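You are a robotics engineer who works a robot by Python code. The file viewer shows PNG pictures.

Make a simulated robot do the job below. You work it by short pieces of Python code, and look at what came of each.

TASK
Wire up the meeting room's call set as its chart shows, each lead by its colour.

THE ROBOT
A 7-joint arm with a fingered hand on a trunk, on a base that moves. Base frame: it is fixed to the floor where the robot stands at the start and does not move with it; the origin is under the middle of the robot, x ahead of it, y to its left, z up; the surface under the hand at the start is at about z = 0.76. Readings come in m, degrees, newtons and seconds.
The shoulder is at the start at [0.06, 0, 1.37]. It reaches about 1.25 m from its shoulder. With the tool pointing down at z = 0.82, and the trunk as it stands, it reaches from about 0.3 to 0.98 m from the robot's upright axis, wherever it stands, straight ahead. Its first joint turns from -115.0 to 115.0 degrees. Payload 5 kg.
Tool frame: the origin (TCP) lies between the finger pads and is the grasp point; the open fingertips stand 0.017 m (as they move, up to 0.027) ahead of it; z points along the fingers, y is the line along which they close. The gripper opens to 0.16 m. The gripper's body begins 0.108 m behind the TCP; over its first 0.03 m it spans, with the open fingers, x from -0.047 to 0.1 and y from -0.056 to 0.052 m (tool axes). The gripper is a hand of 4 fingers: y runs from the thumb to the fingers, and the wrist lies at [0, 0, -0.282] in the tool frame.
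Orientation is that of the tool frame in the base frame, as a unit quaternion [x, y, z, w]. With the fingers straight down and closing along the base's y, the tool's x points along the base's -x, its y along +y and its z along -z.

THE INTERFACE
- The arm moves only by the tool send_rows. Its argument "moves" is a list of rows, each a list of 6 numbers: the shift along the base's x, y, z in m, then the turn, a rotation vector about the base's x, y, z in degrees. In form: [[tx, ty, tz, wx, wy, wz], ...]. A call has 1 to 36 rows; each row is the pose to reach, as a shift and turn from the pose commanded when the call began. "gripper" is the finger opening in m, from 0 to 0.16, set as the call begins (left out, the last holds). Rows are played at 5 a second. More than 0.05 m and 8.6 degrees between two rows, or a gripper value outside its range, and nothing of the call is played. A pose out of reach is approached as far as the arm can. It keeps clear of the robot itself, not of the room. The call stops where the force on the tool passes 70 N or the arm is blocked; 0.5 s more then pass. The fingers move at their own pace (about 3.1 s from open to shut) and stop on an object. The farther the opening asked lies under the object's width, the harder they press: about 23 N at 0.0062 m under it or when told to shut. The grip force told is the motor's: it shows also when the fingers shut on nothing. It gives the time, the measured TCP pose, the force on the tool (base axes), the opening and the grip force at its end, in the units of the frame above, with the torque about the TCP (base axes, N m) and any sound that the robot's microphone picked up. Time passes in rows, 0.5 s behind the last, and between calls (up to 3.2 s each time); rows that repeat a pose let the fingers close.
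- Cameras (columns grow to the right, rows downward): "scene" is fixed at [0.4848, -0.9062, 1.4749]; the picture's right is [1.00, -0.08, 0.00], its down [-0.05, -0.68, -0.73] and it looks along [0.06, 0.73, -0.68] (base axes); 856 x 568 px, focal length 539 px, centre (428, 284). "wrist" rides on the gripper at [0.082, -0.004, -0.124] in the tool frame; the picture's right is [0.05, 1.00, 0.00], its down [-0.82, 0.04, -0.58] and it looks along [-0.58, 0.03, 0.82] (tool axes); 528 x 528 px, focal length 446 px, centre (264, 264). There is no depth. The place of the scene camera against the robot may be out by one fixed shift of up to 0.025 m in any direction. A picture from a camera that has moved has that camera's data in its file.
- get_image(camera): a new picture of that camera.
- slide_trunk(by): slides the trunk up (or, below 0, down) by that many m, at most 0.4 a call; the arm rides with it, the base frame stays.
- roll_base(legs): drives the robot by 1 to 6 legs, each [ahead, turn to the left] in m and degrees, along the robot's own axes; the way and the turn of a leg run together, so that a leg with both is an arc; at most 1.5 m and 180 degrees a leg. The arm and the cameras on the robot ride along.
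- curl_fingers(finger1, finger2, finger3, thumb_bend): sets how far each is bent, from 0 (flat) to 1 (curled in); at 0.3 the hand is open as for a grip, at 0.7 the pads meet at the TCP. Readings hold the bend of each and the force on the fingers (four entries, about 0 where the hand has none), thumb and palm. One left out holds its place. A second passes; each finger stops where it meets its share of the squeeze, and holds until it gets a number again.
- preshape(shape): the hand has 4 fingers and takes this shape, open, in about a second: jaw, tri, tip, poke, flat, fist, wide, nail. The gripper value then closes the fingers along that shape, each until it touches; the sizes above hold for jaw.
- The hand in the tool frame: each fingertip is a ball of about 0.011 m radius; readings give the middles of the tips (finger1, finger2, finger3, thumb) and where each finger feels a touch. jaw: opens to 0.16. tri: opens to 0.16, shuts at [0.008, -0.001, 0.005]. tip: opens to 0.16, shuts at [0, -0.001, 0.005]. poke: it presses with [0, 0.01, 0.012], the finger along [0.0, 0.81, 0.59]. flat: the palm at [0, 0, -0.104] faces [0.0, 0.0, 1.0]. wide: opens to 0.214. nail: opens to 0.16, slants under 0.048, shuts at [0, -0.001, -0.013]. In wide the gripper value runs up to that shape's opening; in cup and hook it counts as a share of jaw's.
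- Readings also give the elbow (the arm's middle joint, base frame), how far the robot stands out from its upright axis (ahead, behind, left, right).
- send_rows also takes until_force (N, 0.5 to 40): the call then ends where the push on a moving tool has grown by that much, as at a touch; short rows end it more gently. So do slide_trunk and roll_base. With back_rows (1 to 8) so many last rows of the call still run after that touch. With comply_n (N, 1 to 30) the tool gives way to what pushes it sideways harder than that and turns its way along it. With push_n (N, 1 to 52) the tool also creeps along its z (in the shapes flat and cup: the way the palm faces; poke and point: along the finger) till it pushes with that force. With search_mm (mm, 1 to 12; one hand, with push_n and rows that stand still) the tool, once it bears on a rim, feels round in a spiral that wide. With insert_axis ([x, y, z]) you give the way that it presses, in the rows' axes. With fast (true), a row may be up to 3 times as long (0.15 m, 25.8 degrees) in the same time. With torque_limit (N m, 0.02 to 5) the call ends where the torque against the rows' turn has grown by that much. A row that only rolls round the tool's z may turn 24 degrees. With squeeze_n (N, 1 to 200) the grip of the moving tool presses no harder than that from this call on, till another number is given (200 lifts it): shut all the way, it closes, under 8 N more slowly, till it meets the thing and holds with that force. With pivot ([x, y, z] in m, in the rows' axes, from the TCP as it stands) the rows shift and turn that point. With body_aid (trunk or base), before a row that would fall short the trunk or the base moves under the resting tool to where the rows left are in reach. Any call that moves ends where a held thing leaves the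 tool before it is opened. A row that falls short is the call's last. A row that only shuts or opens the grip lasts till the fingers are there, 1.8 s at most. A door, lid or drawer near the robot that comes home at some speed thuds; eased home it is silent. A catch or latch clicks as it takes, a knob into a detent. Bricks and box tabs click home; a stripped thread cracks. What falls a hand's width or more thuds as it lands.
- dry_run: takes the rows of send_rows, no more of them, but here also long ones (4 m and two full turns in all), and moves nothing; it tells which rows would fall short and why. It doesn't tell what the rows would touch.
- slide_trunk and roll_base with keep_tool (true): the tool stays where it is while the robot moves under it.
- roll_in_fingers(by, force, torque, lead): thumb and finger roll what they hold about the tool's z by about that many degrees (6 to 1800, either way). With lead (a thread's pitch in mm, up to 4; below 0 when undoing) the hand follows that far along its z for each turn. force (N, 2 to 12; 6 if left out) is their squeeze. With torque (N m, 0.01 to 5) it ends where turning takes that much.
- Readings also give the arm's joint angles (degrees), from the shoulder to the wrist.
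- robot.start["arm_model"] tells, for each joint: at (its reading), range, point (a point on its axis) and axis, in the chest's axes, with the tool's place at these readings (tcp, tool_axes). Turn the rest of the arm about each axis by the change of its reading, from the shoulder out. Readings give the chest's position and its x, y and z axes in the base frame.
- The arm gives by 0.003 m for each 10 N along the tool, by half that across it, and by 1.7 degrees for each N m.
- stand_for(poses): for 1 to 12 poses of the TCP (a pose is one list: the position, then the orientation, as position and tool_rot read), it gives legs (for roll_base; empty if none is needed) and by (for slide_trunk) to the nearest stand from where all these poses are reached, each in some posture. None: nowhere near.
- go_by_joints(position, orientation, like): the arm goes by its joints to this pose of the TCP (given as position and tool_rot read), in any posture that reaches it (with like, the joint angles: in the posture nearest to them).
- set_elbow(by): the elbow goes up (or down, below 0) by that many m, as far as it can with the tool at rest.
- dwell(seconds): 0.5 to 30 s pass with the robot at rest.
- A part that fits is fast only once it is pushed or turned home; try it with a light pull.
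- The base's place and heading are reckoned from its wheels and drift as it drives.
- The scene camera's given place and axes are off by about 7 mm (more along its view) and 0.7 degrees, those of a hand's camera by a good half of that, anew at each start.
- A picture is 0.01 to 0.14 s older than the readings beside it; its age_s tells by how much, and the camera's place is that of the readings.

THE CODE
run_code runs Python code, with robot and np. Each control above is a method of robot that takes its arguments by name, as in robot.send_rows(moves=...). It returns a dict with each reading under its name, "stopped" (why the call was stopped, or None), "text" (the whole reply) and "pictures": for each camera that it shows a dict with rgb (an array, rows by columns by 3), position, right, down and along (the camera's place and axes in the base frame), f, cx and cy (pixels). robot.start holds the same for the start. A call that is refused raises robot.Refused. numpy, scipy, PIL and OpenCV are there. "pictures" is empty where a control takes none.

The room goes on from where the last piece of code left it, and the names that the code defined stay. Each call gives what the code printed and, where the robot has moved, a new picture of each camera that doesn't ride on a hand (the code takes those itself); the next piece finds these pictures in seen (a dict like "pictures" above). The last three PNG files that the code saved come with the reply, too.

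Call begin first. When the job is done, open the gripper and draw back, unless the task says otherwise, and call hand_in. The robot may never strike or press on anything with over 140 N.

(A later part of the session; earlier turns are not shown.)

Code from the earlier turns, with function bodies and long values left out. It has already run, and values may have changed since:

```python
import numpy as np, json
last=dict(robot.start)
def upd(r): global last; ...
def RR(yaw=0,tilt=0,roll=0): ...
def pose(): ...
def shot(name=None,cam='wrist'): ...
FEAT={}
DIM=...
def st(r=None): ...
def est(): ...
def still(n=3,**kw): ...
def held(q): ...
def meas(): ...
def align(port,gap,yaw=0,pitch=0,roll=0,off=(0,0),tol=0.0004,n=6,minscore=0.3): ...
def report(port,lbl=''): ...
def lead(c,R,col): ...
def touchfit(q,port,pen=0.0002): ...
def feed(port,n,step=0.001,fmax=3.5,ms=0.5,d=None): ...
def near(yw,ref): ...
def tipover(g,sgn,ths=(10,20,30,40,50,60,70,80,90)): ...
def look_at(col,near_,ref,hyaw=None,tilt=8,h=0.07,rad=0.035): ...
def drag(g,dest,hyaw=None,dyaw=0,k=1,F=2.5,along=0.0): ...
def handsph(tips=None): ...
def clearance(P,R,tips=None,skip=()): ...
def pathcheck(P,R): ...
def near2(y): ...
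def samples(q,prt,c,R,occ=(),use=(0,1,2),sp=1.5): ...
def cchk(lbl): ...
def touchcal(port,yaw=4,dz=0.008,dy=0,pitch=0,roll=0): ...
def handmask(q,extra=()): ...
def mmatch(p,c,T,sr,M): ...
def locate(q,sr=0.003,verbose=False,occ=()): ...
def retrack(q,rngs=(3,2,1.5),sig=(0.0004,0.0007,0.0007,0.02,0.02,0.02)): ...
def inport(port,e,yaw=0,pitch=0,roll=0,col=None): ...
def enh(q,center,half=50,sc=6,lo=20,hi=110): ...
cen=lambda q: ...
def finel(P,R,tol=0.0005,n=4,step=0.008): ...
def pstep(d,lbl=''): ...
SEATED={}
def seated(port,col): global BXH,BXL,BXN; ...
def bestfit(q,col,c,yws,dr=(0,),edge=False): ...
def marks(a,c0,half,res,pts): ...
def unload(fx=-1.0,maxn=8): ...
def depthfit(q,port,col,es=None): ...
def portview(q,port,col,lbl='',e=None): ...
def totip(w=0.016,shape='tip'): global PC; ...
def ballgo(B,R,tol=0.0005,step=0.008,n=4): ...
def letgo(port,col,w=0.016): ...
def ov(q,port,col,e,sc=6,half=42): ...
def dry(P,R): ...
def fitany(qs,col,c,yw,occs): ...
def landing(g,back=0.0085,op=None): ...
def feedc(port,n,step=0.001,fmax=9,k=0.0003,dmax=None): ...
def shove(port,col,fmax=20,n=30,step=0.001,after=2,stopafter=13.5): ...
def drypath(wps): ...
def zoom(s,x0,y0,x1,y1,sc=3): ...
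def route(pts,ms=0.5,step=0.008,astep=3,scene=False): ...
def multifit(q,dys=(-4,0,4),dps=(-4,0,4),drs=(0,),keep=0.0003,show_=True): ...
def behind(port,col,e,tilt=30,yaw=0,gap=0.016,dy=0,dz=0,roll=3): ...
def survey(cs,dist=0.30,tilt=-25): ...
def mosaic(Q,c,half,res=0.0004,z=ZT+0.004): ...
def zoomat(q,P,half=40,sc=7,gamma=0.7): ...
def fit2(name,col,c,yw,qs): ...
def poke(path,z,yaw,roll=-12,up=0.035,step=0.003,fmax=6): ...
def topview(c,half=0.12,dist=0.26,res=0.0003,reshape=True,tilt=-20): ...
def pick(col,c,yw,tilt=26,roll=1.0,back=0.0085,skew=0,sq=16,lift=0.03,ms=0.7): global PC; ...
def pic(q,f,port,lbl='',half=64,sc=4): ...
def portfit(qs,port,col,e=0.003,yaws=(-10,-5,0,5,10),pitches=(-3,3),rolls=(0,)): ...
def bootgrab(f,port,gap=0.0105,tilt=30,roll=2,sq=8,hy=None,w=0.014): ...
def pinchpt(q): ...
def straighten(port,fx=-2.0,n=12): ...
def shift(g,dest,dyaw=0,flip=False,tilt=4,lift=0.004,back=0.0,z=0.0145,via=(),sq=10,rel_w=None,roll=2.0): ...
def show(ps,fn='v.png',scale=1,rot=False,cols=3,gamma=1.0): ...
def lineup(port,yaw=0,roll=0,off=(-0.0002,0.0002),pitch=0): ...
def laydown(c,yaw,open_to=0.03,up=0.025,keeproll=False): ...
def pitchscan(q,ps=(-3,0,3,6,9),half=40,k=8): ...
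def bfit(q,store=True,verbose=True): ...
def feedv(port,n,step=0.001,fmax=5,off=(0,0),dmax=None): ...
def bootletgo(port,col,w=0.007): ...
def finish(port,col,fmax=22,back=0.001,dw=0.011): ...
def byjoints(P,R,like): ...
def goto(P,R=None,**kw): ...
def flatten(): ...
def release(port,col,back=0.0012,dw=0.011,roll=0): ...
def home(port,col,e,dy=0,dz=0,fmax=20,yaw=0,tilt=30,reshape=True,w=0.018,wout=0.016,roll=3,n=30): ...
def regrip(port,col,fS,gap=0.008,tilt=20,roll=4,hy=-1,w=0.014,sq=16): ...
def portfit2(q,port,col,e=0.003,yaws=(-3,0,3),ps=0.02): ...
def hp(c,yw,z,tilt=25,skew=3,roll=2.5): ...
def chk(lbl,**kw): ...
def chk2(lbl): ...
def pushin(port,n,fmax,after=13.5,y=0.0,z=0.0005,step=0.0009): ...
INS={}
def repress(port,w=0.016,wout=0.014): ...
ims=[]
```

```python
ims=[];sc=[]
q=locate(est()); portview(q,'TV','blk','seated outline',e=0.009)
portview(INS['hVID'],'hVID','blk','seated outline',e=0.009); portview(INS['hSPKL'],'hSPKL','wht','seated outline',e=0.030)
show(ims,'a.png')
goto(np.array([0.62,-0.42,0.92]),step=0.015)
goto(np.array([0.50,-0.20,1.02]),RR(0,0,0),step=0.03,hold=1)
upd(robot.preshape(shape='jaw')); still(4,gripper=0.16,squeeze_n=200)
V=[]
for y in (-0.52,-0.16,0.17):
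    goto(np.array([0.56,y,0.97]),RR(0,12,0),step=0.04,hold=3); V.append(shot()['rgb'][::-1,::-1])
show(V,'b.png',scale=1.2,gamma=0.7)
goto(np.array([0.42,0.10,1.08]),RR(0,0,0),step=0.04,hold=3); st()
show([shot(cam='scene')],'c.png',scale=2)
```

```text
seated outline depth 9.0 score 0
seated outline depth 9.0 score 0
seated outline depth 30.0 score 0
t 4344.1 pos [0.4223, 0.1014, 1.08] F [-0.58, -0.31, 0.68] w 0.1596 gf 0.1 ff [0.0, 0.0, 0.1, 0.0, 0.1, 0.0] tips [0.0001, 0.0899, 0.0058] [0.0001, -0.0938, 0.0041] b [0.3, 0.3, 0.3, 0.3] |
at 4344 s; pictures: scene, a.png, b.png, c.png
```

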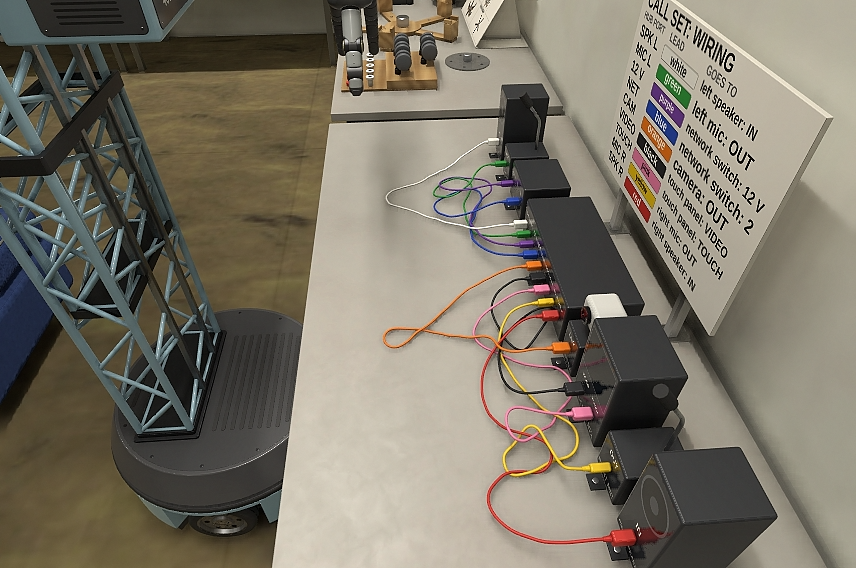

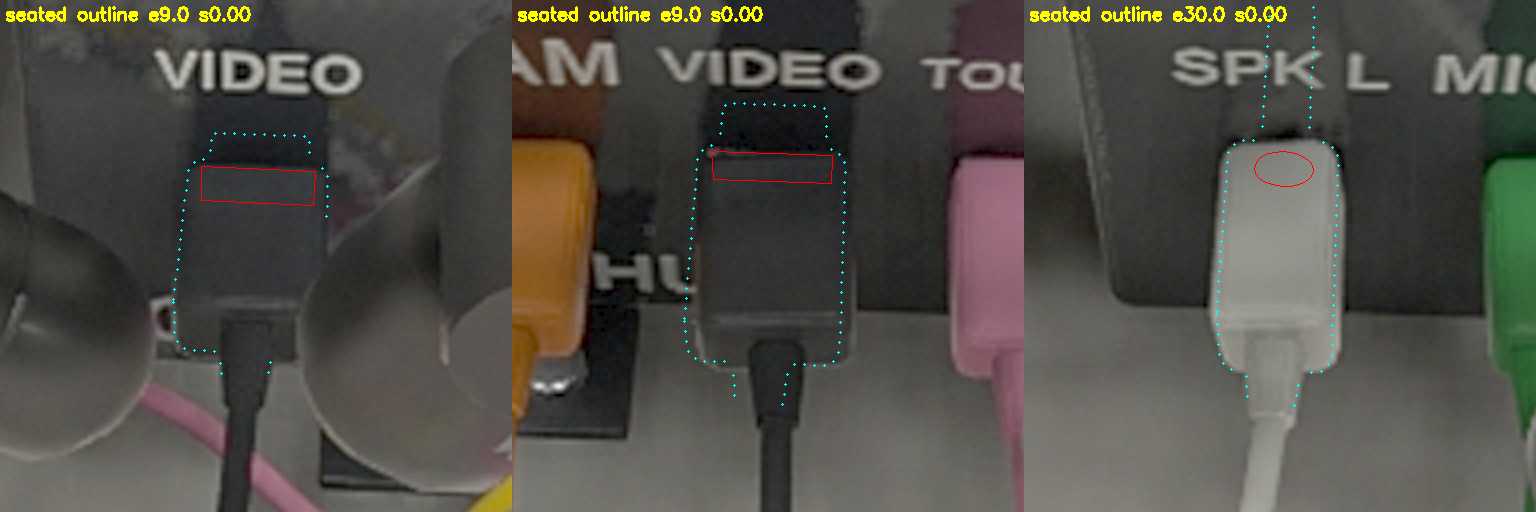

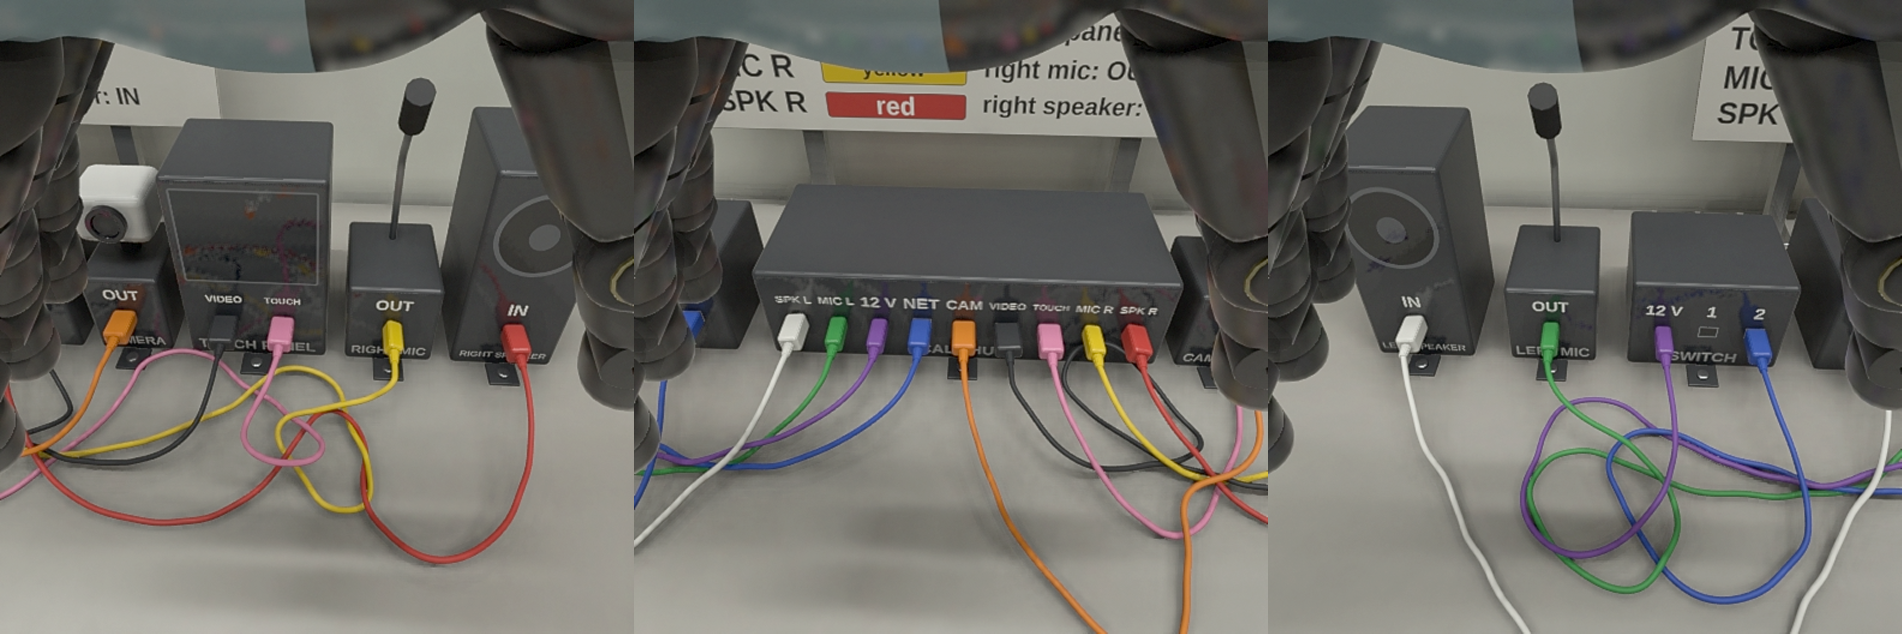

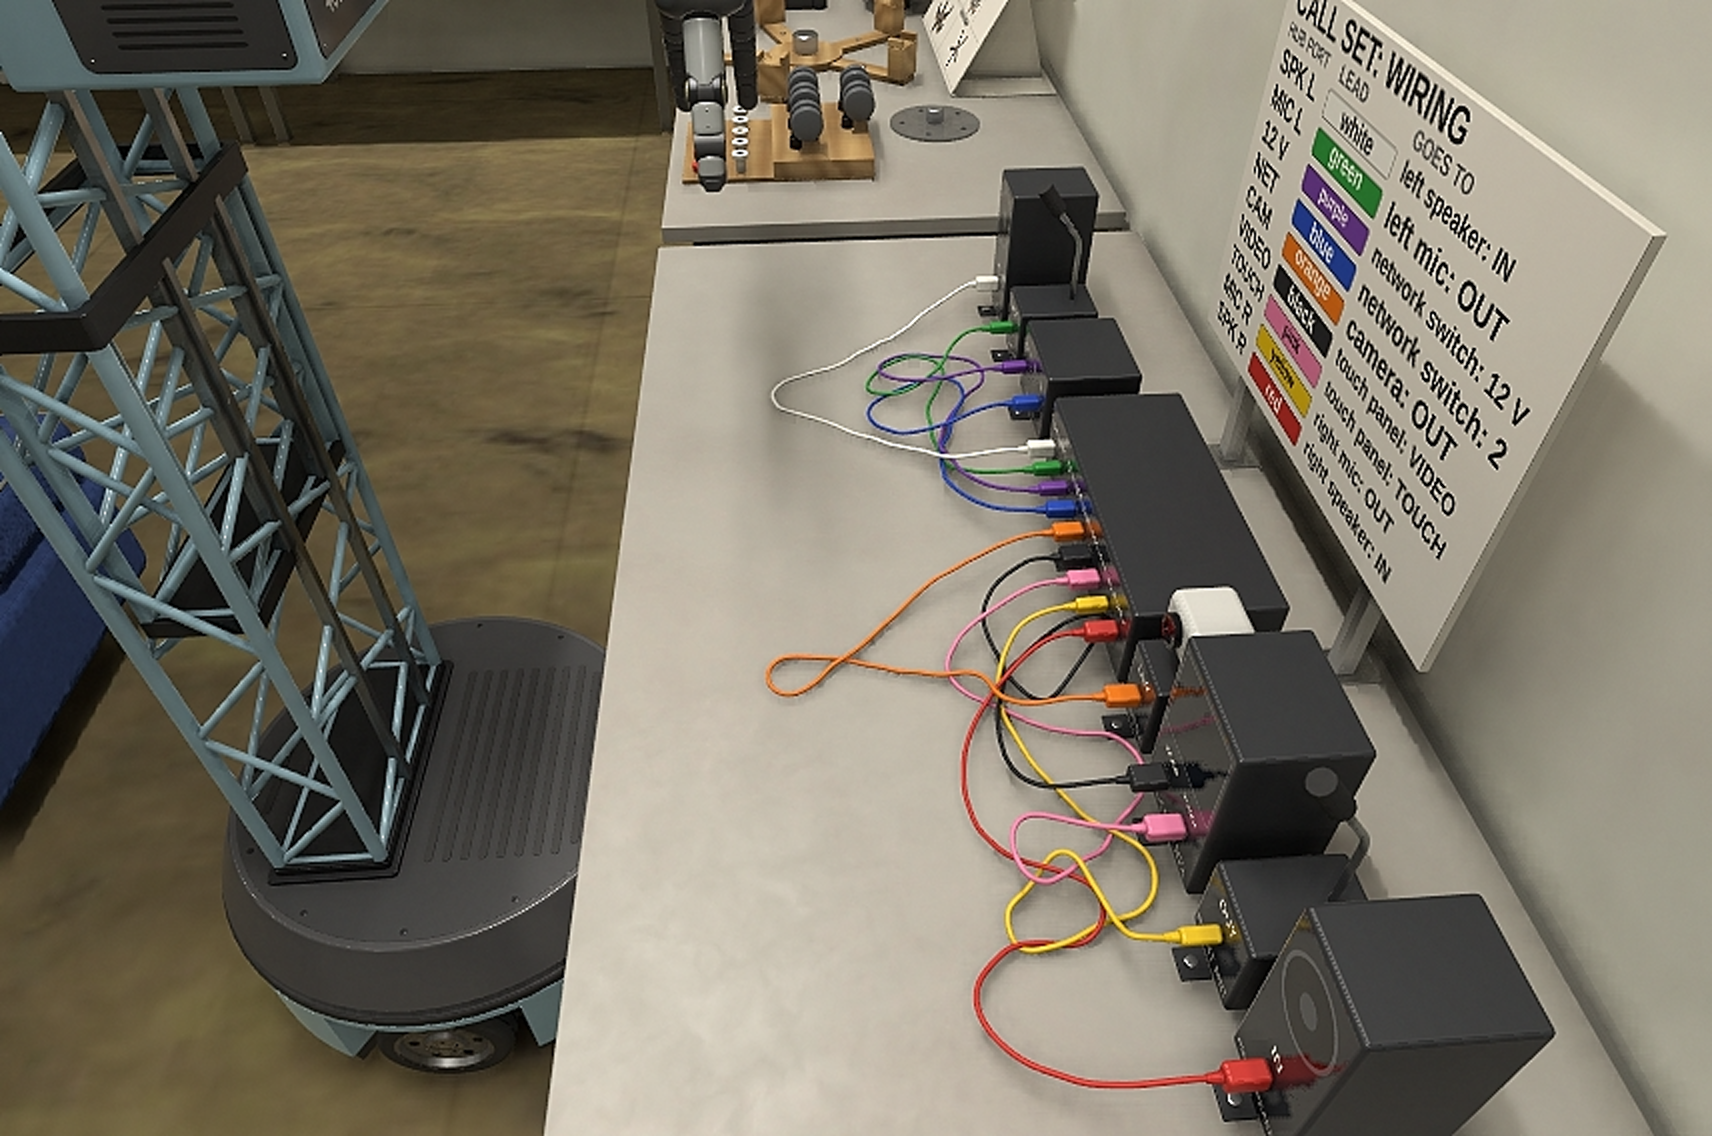

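Request:
hand_in()

```text
Handed in.
```

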